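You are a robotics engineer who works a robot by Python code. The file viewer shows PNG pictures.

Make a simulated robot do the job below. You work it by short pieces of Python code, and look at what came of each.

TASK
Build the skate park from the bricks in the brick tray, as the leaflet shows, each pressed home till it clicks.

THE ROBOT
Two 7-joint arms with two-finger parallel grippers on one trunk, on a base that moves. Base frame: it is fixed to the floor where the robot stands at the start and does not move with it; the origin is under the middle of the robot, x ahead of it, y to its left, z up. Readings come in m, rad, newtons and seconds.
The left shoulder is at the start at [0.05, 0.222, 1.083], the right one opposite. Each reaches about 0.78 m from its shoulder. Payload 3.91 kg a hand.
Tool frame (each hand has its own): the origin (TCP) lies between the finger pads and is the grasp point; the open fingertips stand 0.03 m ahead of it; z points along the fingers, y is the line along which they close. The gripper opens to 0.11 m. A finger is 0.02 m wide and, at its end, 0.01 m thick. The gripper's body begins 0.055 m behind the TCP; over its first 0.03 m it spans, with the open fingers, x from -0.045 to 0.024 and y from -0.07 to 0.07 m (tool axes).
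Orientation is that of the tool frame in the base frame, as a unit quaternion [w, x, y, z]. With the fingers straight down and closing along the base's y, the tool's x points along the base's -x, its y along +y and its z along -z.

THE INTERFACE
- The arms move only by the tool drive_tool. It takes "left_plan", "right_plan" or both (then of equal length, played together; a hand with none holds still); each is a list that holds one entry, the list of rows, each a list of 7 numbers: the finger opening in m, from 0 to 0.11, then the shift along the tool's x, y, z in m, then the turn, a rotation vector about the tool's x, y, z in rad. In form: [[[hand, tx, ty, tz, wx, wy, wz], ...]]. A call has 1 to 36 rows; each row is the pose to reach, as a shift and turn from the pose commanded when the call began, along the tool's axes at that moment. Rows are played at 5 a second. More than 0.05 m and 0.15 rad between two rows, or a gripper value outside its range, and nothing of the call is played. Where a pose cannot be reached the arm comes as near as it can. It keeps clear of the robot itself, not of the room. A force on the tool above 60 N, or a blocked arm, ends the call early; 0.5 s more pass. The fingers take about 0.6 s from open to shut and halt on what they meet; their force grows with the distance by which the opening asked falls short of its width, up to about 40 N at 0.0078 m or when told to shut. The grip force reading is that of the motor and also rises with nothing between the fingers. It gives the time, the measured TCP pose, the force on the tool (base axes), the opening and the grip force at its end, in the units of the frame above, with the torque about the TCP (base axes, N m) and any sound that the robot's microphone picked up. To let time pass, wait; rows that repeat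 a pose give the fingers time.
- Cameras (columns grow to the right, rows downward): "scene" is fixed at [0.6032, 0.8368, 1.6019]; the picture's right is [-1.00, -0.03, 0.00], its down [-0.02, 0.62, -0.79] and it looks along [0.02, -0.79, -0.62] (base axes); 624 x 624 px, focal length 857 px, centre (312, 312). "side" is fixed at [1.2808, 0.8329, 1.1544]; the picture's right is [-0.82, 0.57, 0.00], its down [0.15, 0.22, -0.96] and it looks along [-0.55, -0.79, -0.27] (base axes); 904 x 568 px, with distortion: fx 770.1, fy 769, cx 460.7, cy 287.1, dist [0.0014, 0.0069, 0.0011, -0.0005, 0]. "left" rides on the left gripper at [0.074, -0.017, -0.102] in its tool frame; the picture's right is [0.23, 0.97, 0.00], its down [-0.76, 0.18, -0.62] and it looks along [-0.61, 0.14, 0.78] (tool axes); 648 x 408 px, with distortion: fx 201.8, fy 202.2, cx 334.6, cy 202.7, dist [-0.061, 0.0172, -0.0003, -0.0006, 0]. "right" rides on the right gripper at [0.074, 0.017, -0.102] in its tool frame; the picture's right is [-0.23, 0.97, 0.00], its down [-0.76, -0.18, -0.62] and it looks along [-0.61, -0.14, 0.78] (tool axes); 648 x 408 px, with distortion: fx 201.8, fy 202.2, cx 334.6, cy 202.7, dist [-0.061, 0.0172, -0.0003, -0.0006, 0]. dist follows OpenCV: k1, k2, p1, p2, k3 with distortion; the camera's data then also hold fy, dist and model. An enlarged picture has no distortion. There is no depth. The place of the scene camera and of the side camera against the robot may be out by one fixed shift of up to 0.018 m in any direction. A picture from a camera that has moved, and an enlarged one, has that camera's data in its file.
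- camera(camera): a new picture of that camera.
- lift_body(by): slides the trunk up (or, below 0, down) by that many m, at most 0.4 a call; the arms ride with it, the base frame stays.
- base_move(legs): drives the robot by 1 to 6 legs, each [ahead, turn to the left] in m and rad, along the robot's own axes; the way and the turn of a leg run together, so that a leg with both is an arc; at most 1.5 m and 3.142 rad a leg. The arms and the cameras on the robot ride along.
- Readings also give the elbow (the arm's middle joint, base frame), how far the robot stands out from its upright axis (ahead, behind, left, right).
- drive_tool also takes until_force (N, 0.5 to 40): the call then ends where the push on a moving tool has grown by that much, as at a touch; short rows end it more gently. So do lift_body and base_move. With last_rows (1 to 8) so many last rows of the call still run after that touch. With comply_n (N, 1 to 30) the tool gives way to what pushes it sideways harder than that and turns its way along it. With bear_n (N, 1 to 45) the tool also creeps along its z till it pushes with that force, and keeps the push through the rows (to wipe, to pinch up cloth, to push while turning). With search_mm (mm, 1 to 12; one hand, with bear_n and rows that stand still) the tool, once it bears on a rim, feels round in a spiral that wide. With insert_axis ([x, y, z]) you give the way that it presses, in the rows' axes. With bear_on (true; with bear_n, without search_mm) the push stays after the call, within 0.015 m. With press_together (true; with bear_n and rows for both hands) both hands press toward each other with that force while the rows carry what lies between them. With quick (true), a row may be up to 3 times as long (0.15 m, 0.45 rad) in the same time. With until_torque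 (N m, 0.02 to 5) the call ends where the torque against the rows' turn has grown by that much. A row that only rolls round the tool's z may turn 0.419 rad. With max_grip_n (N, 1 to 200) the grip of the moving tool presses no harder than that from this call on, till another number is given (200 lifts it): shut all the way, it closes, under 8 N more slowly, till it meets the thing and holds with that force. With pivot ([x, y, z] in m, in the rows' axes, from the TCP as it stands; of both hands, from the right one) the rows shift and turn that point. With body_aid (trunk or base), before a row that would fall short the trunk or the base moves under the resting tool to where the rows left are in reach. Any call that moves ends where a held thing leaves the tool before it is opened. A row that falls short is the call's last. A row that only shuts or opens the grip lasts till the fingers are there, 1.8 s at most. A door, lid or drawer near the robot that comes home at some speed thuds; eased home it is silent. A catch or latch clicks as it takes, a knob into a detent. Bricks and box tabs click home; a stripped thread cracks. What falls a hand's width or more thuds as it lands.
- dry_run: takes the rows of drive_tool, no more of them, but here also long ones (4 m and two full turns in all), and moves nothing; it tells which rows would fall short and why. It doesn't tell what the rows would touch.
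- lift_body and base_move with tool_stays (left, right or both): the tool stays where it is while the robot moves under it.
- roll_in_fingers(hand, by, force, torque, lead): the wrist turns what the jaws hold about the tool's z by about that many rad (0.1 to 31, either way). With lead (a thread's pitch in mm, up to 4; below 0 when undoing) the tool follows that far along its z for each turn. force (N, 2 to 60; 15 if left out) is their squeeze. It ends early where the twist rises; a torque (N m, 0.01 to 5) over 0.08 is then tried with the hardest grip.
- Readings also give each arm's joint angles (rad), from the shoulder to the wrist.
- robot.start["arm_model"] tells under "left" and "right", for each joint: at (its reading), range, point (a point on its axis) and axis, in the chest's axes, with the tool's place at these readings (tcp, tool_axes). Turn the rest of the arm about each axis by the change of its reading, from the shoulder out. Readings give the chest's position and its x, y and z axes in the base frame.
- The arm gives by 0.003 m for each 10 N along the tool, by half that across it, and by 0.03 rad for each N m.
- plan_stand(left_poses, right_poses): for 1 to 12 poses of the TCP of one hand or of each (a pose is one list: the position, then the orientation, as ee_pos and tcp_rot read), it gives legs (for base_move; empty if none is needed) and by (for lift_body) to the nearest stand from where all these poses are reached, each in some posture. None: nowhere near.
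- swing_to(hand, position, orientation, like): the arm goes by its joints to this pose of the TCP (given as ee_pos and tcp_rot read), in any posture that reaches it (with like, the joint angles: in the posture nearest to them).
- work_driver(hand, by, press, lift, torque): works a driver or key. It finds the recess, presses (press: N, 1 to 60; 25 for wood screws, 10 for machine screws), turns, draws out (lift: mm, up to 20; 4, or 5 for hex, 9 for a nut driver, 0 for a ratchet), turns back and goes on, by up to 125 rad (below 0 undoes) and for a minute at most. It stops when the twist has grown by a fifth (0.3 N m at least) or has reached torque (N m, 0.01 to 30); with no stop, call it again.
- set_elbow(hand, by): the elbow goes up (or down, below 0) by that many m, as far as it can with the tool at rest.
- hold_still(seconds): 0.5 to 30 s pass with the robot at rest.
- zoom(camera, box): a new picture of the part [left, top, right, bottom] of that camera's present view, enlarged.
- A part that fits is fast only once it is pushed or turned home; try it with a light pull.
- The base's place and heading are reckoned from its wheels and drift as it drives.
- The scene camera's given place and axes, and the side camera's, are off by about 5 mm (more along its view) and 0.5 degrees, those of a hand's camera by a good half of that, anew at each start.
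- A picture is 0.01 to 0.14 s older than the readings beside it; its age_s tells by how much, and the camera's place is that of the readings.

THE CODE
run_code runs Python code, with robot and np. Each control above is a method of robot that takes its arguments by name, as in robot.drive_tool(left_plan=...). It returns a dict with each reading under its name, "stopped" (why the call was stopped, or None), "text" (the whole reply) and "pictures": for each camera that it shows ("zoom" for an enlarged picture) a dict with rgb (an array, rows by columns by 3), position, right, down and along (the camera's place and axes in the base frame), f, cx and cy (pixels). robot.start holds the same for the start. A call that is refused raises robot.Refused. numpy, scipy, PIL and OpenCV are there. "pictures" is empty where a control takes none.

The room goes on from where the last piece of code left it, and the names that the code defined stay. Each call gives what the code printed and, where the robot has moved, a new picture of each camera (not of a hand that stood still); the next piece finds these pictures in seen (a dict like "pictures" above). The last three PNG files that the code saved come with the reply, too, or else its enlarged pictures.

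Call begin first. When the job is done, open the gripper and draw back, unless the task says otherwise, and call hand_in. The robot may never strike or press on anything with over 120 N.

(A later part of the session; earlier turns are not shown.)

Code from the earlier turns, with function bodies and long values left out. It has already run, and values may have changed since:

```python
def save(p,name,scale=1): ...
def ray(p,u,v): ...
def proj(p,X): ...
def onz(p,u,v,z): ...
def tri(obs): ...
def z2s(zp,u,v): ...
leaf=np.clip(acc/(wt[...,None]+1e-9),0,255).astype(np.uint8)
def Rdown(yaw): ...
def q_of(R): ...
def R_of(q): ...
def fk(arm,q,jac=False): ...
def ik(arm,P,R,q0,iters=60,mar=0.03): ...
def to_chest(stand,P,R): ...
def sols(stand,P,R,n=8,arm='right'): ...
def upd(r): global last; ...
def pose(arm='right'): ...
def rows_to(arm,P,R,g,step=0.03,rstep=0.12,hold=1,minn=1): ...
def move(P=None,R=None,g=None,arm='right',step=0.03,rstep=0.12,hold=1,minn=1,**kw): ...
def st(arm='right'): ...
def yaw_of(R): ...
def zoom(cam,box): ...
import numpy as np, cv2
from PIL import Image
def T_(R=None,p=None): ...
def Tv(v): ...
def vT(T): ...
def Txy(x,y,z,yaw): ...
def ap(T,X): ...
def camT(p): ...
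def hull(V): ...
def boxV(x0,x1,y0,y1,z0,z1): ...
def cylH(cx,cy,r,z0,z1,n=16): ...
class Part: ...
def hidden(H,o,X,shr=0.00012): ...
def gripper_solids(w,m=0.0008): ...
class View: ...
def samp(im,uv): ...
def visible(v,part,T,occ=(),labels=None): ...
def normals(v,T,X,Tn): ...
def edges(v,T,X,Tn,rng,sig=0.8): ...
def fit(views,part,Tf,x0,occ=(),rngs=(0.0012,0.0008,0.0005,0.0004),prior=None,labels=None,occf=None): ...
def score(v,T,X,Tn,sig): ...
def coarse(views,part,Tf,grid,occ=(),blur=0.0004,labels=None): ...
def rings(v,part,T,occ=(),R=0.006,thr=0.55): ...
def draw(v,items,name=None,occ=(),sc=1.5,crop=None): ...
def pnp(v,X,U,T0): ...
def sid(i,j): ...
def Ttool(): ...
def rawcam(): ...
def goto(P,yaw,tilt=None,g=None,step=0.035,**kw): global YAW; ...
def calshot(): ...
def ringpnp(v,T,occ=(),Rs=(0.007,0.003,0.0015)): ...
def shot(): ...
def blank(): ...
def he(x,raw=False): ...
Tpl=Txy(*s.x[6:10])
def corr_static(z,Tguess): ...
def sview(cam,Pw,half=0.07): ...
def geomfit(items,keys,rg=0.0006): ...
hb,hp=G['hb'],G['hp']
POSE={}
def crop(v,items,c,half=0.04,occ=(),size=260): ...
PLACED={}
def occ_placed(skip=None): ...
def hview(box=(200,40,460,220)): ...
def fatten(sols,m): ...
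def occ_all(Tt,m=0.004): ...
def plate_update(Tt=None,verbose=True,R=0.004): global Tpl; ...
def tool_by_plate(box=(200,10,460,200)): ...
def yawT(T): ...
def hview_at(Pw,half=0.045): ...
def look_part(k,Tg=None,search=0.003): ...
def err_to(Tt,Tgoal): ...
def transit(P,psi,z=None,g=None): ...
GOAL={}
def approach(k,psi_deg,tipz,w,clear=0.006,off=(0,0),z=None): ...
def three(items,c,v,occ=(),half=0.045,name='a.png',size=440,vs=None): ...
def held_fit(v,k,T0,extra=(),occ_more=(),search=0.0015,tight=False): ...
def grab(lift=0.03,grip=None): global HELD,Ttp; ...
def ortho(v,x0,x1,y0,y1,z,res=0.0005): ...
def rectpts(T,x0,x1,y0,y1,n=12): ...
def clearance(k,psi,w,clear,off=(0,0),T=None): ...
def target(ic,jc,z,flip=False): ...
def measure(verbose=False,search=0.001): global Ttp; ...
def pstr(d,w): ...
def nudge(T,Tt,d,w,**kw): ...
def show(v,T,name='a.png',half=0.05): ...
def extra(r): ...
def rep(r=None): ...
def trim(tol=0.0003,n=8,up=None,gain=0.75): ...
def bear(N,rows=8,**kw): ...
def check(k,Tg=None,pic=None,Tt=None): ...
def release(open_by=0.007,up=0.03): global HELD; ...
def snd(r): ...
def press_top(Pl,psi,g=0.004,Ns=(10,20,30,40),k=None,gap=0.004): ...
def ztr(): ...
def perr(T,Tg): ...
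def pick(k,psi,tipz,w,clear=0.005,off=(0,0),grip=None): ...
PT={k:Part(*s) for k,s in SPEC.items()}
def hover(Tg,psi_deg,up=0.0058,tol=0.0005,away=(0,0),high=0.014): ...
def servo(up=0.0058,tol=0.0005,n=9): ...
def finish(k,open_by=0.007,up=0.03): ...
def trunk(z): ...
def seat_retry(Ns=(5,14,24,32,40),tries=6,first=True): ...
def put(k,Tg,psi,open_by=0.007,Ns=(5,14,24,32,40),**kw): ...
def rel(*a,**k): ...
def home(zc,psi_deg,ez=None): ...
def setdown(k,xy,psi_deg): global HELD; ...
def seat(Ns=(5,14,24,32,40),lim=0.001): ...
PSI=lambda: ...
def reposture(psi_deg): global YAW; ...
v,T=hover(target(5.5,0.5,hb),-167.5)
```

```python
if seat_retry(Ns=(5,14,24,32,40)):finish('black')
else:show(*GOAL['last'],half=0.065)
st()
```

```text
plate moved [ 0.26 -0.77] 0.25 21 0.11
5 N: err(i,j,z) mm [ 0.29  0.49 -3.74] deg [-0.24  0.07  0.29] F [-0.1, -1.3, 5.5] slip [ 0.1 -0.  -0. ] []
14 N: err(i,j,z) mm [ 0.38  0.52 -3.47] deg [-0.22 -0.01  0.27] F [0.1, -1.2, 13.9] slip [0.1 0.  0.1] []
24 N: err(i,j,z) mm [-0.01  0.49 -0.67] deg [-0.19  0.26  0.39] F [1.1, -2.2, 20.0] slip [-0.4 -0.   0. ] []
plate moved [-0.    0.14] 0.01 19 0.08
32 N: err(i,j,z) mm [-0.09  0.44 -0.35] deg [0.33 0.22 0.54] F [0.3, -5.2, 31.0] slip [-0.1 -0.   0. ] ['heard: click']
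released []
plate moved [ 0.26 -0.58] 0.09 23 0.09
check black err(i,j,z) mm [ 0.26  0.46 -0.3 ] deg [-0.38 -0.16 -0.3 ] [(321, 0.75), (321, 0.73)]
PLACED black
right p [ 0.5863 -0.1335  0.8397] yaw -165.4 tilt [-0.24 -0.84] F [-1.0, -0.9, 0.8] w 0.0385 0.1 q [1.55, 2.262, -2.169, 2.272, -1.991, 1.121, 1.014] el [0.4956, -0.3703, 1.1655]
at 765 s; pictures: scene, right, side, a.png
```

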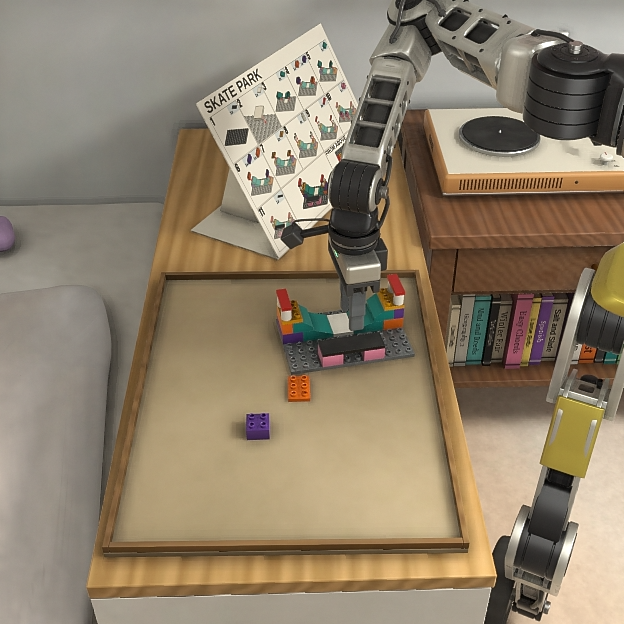

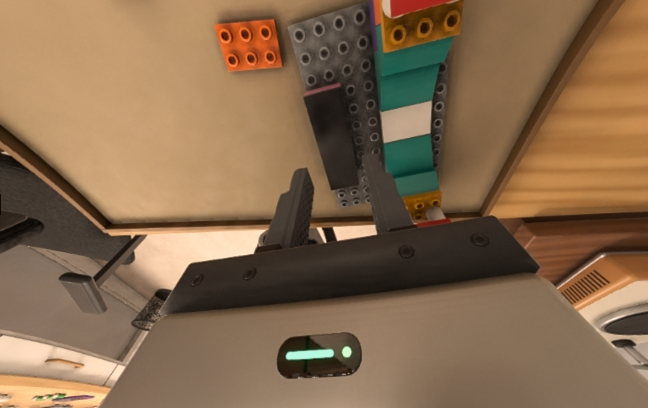

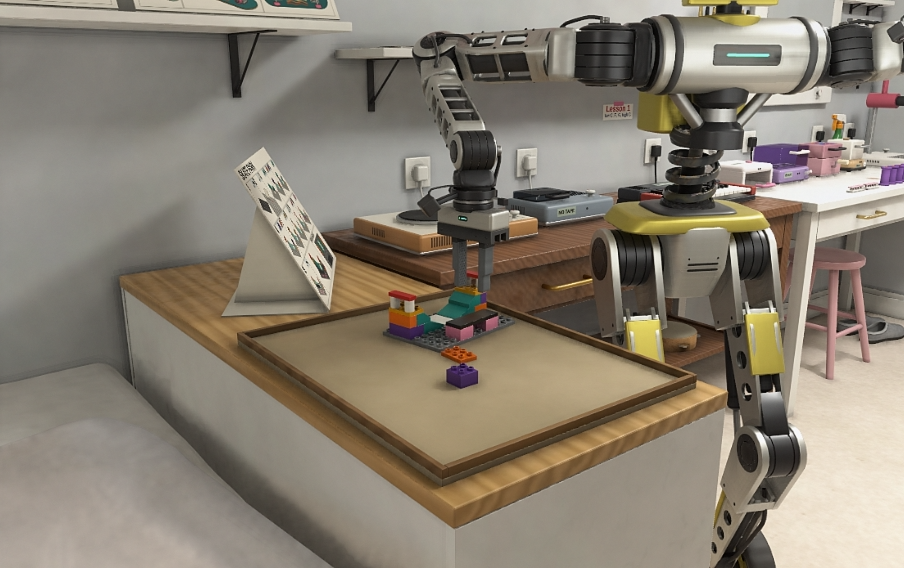

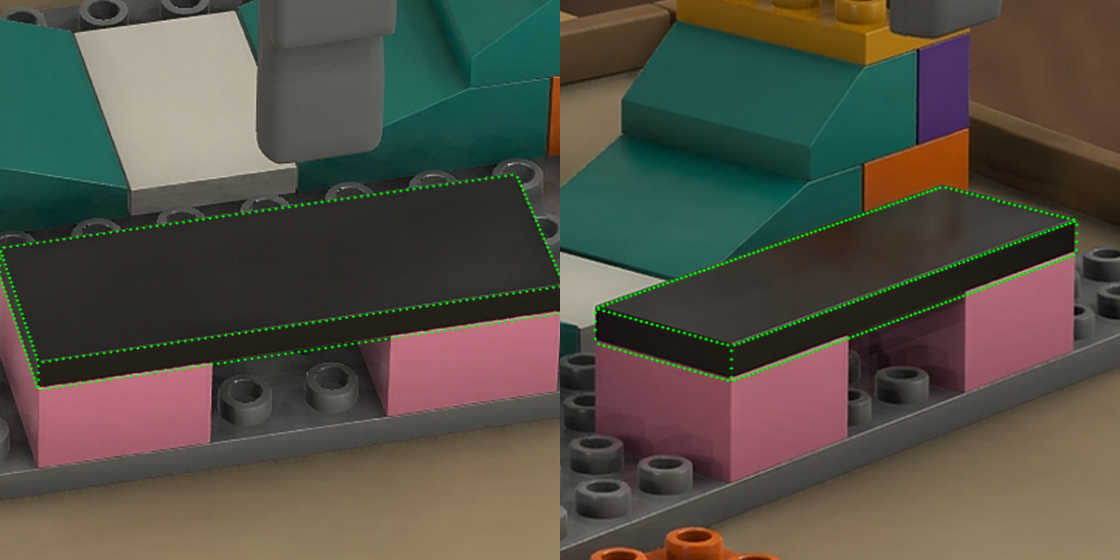

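```python
for ic in (3.5,7.5):
    press_top(target(ic,0.5,hb)[:3,3]+[0,0,hp],PSI()-np.pi,g=0.004,Ns=(28,))
p,R=pose();move([p[0],p[1],0.875],None,hold=0)
goto((0.66,0.0,0.90),np.radians(-100),hold=0)
goto((0.60,0.12,1.0),np.radians(-60),g=0.11,hold=3);st()
for k in PLACED: check(k,PLACED[k])
c=Tpl[:3,3]+[0,0,0.035]
save(sview('scene',c,0.125).p,'a.png',1.6);save(sview('side',c,0.085).p,'b.png',1.4)
print('plate',np.round(Tpl[:3,3],4),np.degrees(PSI()))
for k in ('orplate','pur22'):
    T0=POSE[k];vv=[sview('scene',T0[:3,3]),sview('side',T0[:3,3],0.05)];x,q,_=fit(vv,PT[k],lambda x:T0@Txy(x[0],x[1],0,x[2]),np.zeros(3));print(k,'moved',np.round(x*1000,1),q)
```

```text
STOP: stopped in row 5 (right hand): the force on the tool changed by as much as was asked; the commanded pose now lies on the row's line, as far along as the tool got
28 tip z in plate [-0.43  0.24  0.13] [-0.5, -4.6, 28.5] []
[]
STOP: stopped in row 5 (right hand): the force on the tool changed by as much as was asked; the commanded pose now lies on the row's line, as far along as the tool got
28 tip z in plate [ 0.56 -0.6  -0.05] [1.2, -4.3, 26.6] []
[]
right p [0.6018 0.12   0.9996] yaw -59.8 tilt [0.31 0.08] F [0.3, -0.4, 0.2] w 0.1095 0.0 q [1.496, 1.417, -1.405, 2.026, -1.546, 1.658, -0.326] el [0.6369, -0.1628, 1.1666]
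plate moved [0.01 0.26] 0.02 14 0.05
check wtile err(i,j,z) mm [ 0.17  0.38 -0.34] deg [-0.06 -0.77 -0.04] [(161, 0.93), (82, 0.9)]
plate moved [-0.01  0.05] 0.01 14 0.05
check s3a err(i,j,z) mm [-0.35  0.08  0.2 ] deg [0.07 0.06 0.39] [(152, 0.72), (119, 0.71)]
plate moved [ 0. -0.] -0.0 14 0.05
check s3b err(i,j,z) mm [ 0.5  -0.25  0.51] deg [-0.01  0.2   0.09] [(166, 0.73), (139, 0.86)]
plate moved [-0. -0.] 0.0 14 0.05
check pur23 err(i,j,z) mm [-0.44 -0.46 -0.05] deg [0.13 0.33 0.19] [(16, 1.0), (106, 0.9)]
plate moved [0. 0.] -0.0 14 0.05
check or23 err(i,j,z) mm [-0.05 -0.31 -0.56] deg [-0.49 -0.27  0.69] [(18, 0.89), (18, 0.89)]
plate moved [-0.  0.] 0.0 14 0.05
check s2b err(i,j,z) mm [-0.01  0.07  0.23] deg [ 0.19 -0.1   0.3 ] [(63, 0.86), (69, 0.81)]
plate moved [ 0. -0.] -0.0 14 0.05
check s2a err(i,j,z) mm [-0.14 -0.   -0.42] deg [0.12 0.44 0.14] [(111, 0.69), (191, 0.98)]
plate moved [-0. -0.] -0.0 14 0.05
check or13 err(i,j,z) mm [-8.53 -8.79  3.69] deg [ 0.   -0.03 -0.  ] [(23, 1.0)]
plate moved [0. 0.] 0.0 14 0.05
check pur13 err(i,j,z) mm [ 6.86  5.57 -2.96] deg [ 0.1  -0.56  1.1 ] [(164, 0.5)]
plate moved [-0. -0.] -0.0 14 0.05
check yel1 err(i,j,z) mm [-13.16 -11.39   4.87] deg [-0.4  -0.14 -0.78] [(84, 0.0), (169, 0.79)]
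plate moved [ 0. -0.] 0.0 14 0.05
check yel2 err(i,j,z) mm [ 0.11  0.09 -0.09] deg [ 0.06 -0.13  0.1 ] [(13, 0.92), (259, 0.8)]
plate moved [0. 0.] -0.0 14 0.05
check r1 err(i,j,z) mm [ 1.47  1.36 -1.23] deg [-0.07  0.59  0.  ] [(42, 1.0)]
plate moved [-0.  0.] 0.0 14 0.05
check r3 err(i,j,z) mm [ 1.77  1.55 -1.7 ] deg [-2.57  3.36 -0.  ] [(61, 0.97)]
plate moved [ 0. -0.] -0.0 14 0.05
check r2 err(i,j,z) mm [ 9.56  8.09 -4.24] deg [-2.81  2.16  0.  ] [(94, 0.53)]
plate moved [-0.  0.] -0.0 14 0.05
check r4 err(i,j,z) mm [ 7.14  5.81 -3.53] deg [-3.3   3.77 -0.  ] [(118, 0.58)]
plate moved [ 0. -0.] 0.0 14 0.05
check red2 err(i,j,z) mm [-18.07 -14.84   5.82] deg [-0.86  0.02 -1.5 ] [(36, 0.0), (106, 0.99)]
plate moved [0. 0.] -0.0 14 0.05
check red1 err(i,j,z) mm [-17.22 -17.91   7.02] deg [-0.6  0.2 -0.8] [(101, 0.97)]
plate moved [-0. -0.] -0.0 14 0.05
check pink1 err(i,j,z) mm [ 0.06 -0.04 -0.37] deg [-0.2  -0.12 -0.17] [(130, 0.97), (130, 0.71)]
plate moved [0. 0.] 0.0 14 0.05
check pink2 err(i,j,z) mm [-0.03 -0.25  0.02] deg [-0.54 -0.02 -0.19] [(70, 0.77), (75, 0.79)]
plate moved [-0. -0.] -0.0 14 0.05
check black err(i,j,z) mm [ 0.22  0.37 -0.21] deg [-0.33 -0.16 -0.28] [(316, 0.74), (321, 0.74)]
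plate [ 0.5968 -0.1799  0.7282] 14.425216433379564
orplate moved [ 0.1  0.3 -0.8] [(472, 0.91), (440, 0.67)]
pur22 moved [0.1 0.3 0.9] [(373, 0.79), (349, 0.62)]
at 788 s; pictures: scene, right, side, a.png, b.png
```

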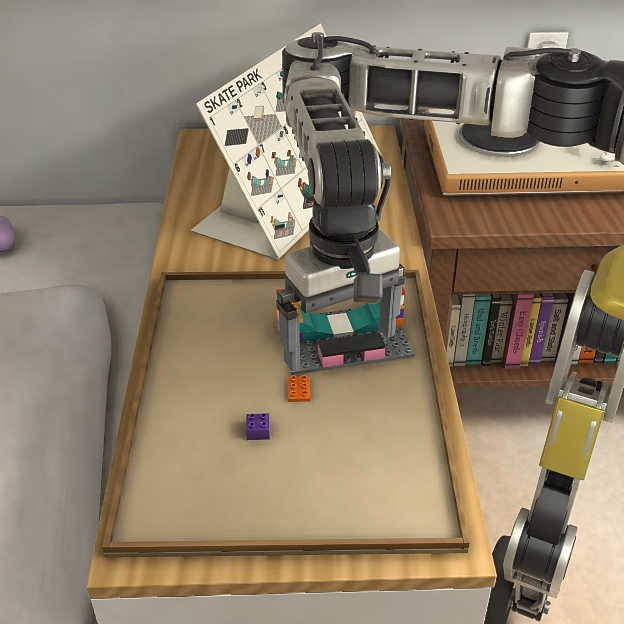

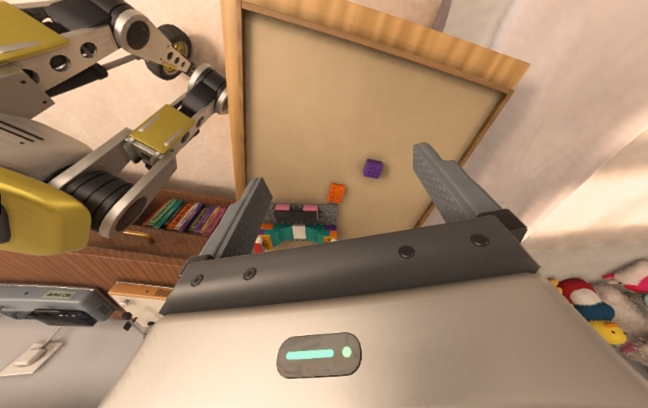

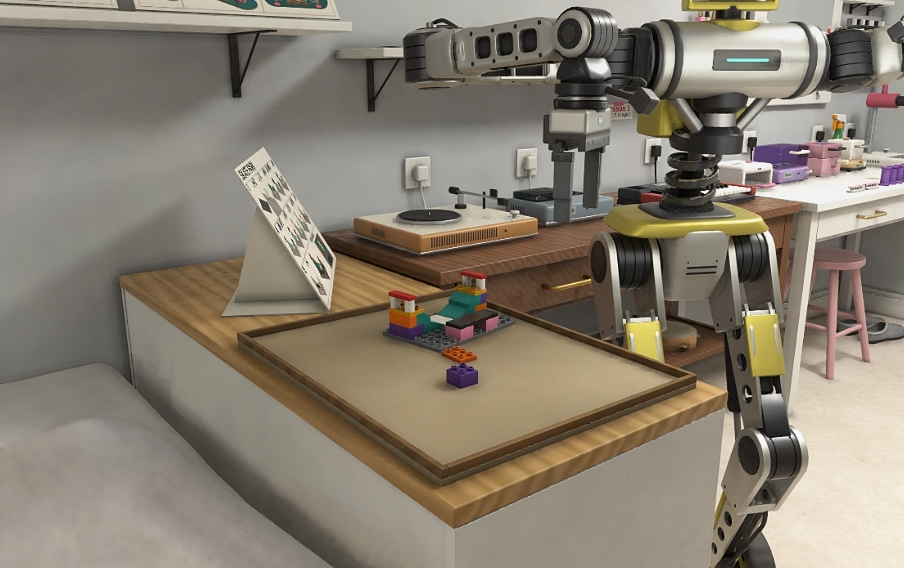

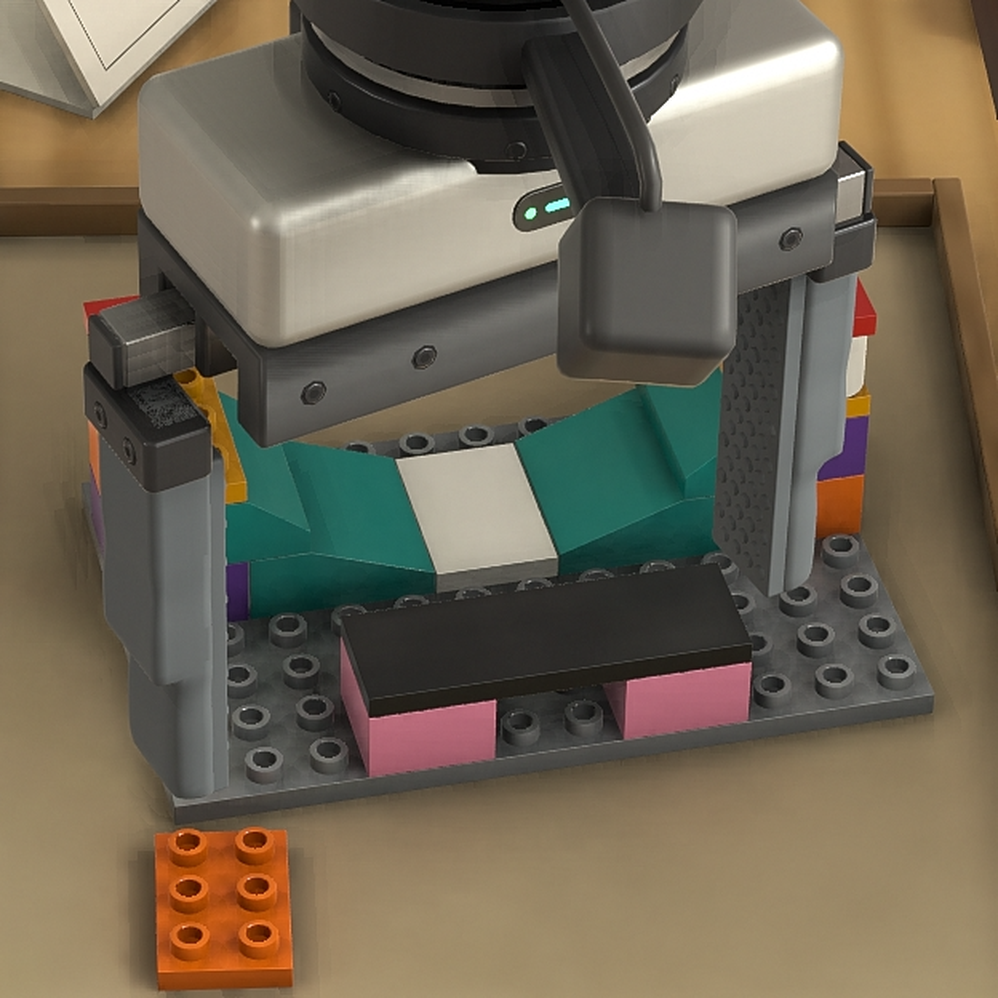

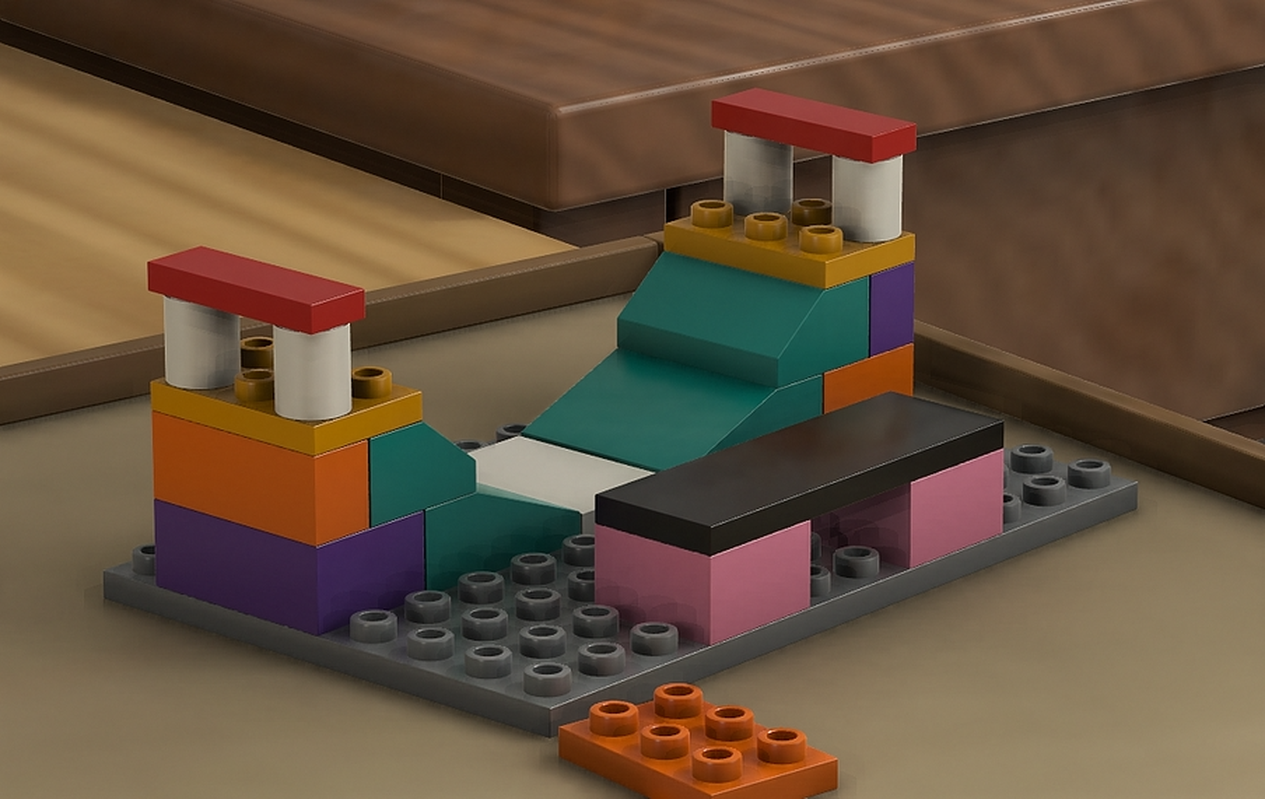

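```python
goto((0.48,0.24,1.13),np.radians(0),hold=3);st()
plate_update.__defaults__=(None,False,0.004)
for k in PLACED: check(k,PLACED[k])
c=Tpl[:3,3]+[0,0,0.035]
save(sview('scene',c,0.125).p,'a.png',1.6)
Image.fromarray(leaf[1440:2050,560:2540]).resize((1320,407)).save('b.png')
```

```text
right p [0.4789 0.24   1.1317] yaw -0.1 tilt [-0.23 -0.11] F [0.2, 0.3, -0.1] w 0.1095 0.0 q [1.916, 0.817, -1.497, 1.749, -1.267, 1.845, -0.993] el [0.6151, -0.0024, 1.239]
check wtile err(i,j,z) mm [ 0.18  0.35 -0.37] deg [-0.04 -0.73 -0.05] [(161, 0.93), (82, 0.91)]
check s3a err(i,j,z) mm [-0.34  0.09  0.23] deg [0.12 0.11 0.38] [(160, 0.74), (119, 0.7)]
check s3b err(i,j,z) mm [ 0.85  1.12 -0.62] deg [0.08 0.28 0.08] [(201, 0.67), (143, 0.89)]
check pur23 err(i,j,z) mm [ 0.05 -0.1  -0.23] deg [-0.01 -0.1   0.18] [(144, 0.92), (144, 0.94)]
check or23 err(i,j,z) mm [ 0.5  -0.02 -0.53] deg [-0.34 -0.6  -0.71] [(55, 0.93), (14, 0.71)]
check s2b err(i,j,z) mm [ 0.07 -0.04  0.24] deg [ 0.06 -0.26  0.08] [(110, 0.89), (57, 0.95)]
check s2a err(i,j,z) mm [-0.17  0.28 -0.42] deg [-0.05  0.28 -0.32] [(202, 0.93), (202, 0.93)]
check or13 err(i,j,z) mm [ 0.09  0.1  -0.37] deg [ 0.14 -0.27  0.45] [(127, 0.98), (126, 0.98)]
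check pur13 err(i,j,z) mm [0.7  0.08 0.02] deg [ 0.91 -0.66 -1.51] [(40, 1.0), (39, 1.0)]
check yel1 err(i,j,z) mm [-0.04  0.03 -0.07] deg [ 0.51 -0.07 -0.06] [(301, 0.75), (331, 0.76)]
check yel2 err(i,j,z) mm [ 0.08  0.21 -0.06] deg [ 0.12 -0.08  0.23] [(305, 0.79), (258, 0.74)]
check r1 err(i,j,z) mm [ 0.11 -0.03 -0.56] deg [ 0.24  0.44 -0.  ] [(27, 0.96), (45, 0.93)]
check r3 err(i,j,z) mm [ 0.19 -0.05 -0.59] deg [-0.51  0.87 -0.  ] [(53, 0.98), (56, 0.95)]
check r2 err(i,j,z) mm [ 0.04 -0.09 -0.46] deg [-0.28 -0.32 -0.  ] [(27, 0.96), (36, 1.0)]
check r4 err(i,j,z) mm [ 0.01  0.11 -0.57] deg [ 0.23 -0.13  0.  ] [(49, 1.0), (46, 0.96)]
check red2 err(i,j,z) mm [-0.14  0.04 -0.24] deg [-0.23 -0.37  0.16] [(159, 0.64), (159, 0.97)]
check red1 err(i,j,z) mm [ 0.4   0.32 -0.21] deg [-0.18 -0.14  0.21] [(159, 0.9), (159, 0.92)]
check pink1 err(i,j,z) mm [ 0.05 -0.08 -0.36] deg [-0.29 -0.14 -0.2 ] [(123, 0.99), (123, 0.72)]
check pink2 err(i,j,z) mm [ 0.02 -0.09  0.19] deg [ 0.69 -0.48 -0.22] [(72, 0.81), (85, 0.82)]
check black err(i,j,z) mm [ 0.22  0.37 -0.22] deg [-0.32 -0.16 -0.3 ] [(321, 0.74), (321, 0.74)]
at 790 s; pictures: scene, right, side, a.png, b.png
```

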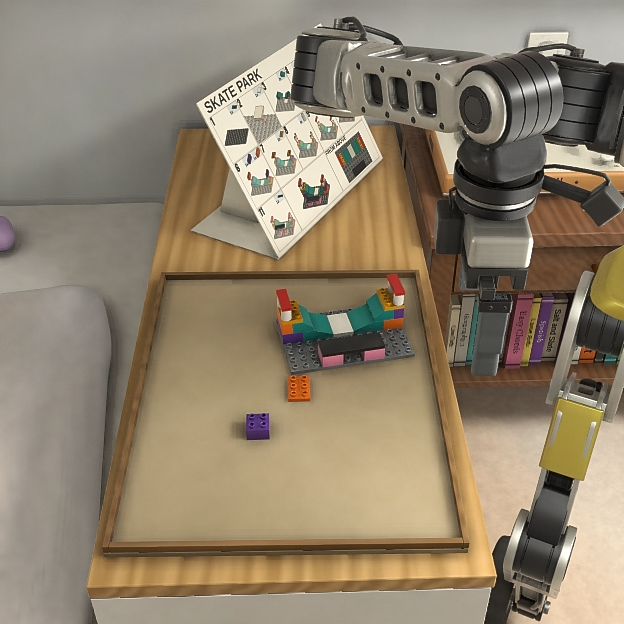

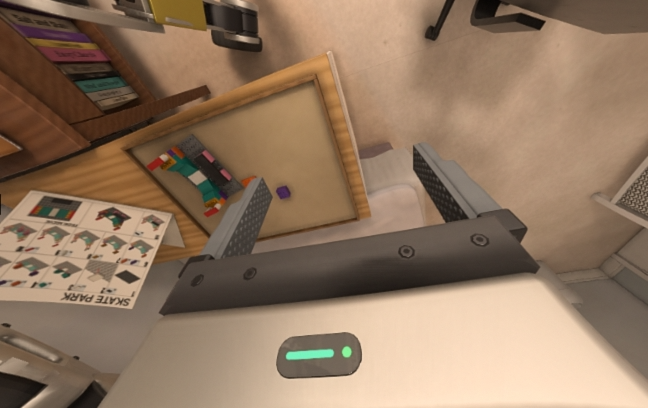

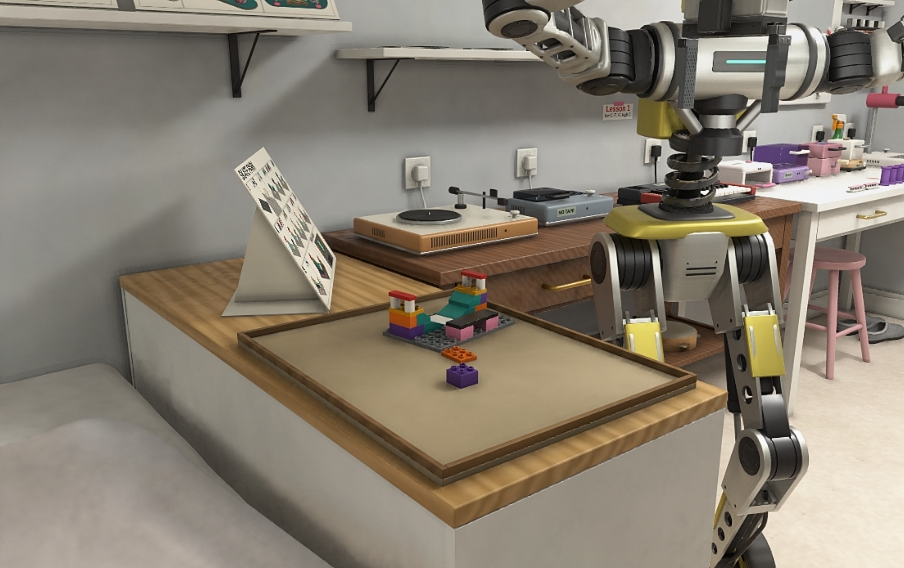

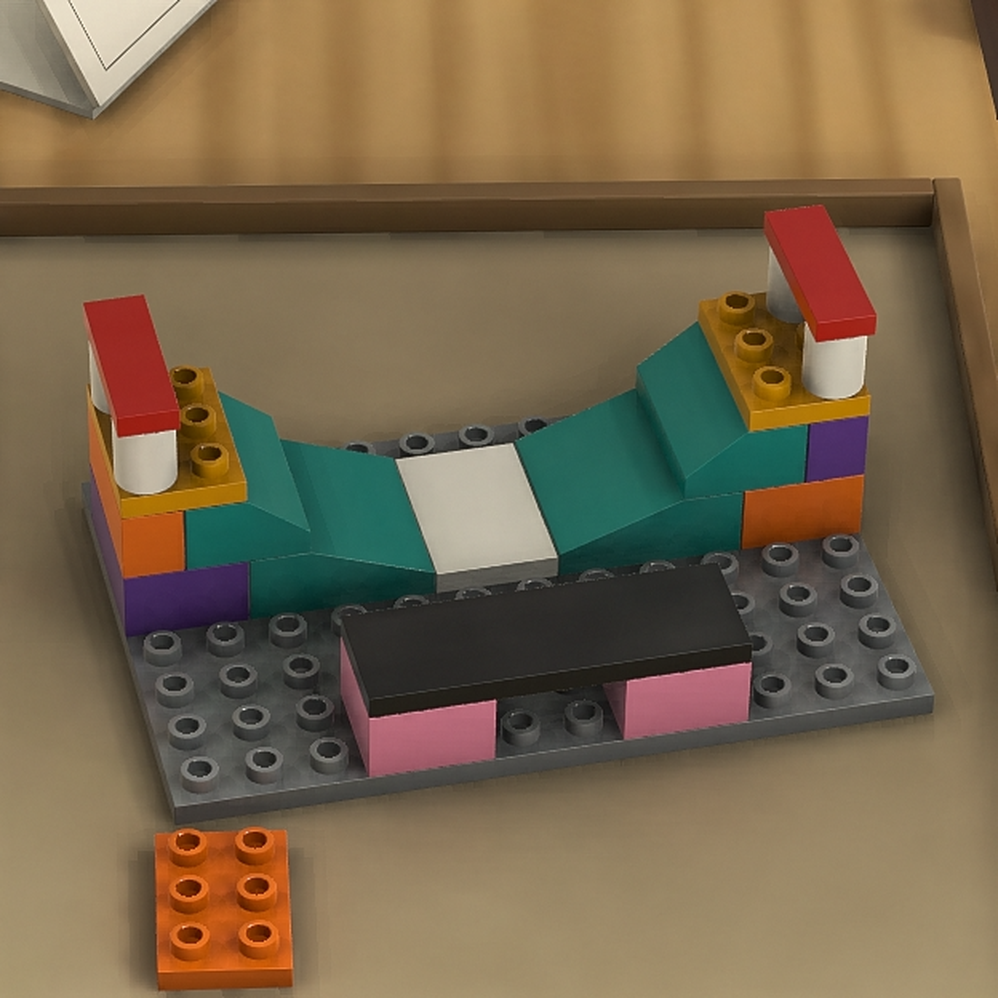

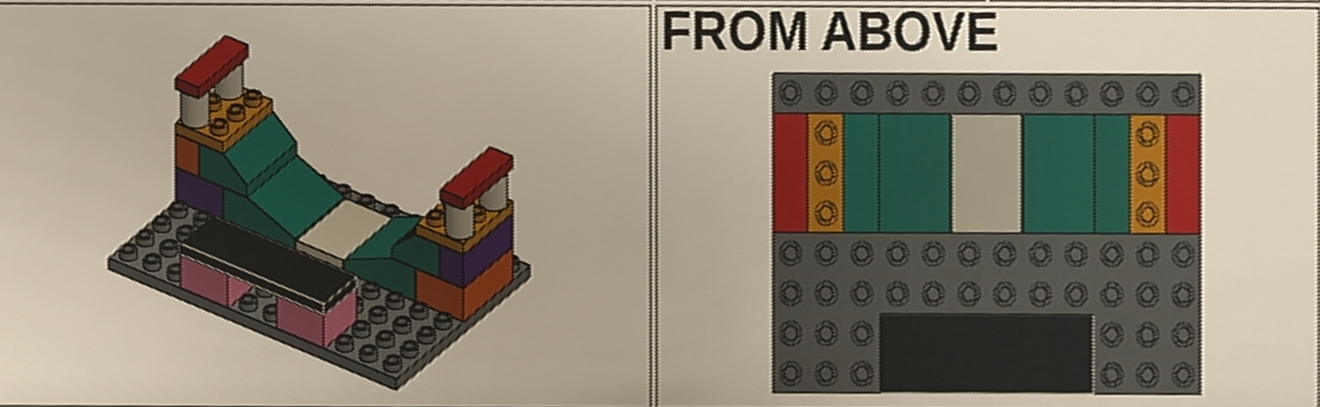

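```python
r=upd(robot.drive_tool(left_plan=[[[0.11,0,0,0,0,0,0]]*4]));print(r['left_grip_width'],r['right_grip_width'],r['stopped'],snd(r))
```

```text
0.1098 0.1095 None []
at 792 s; pictures: scene, left, side
```

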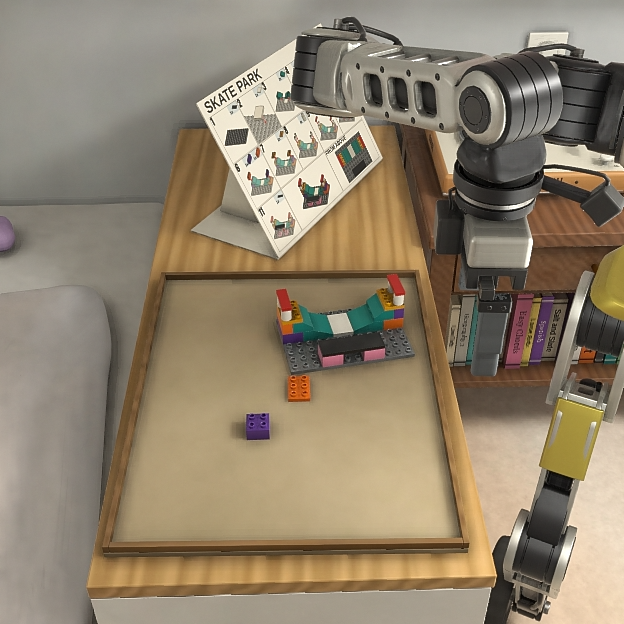

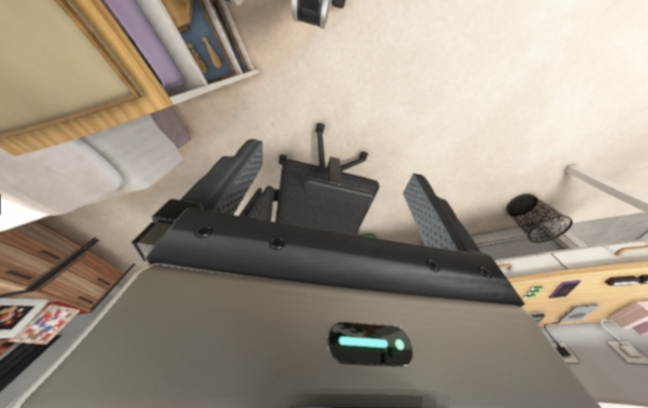

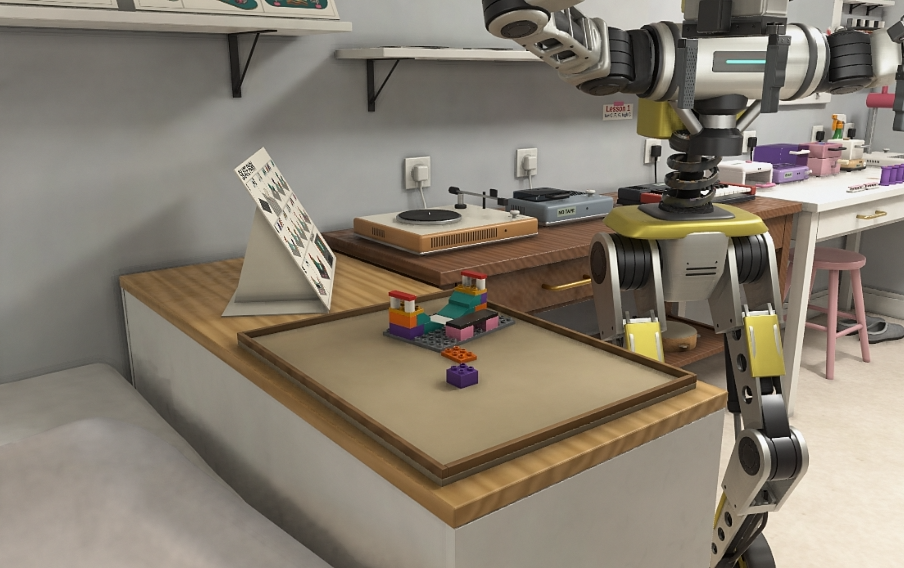

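Request:
hand_in()

```text
Handed in.
```

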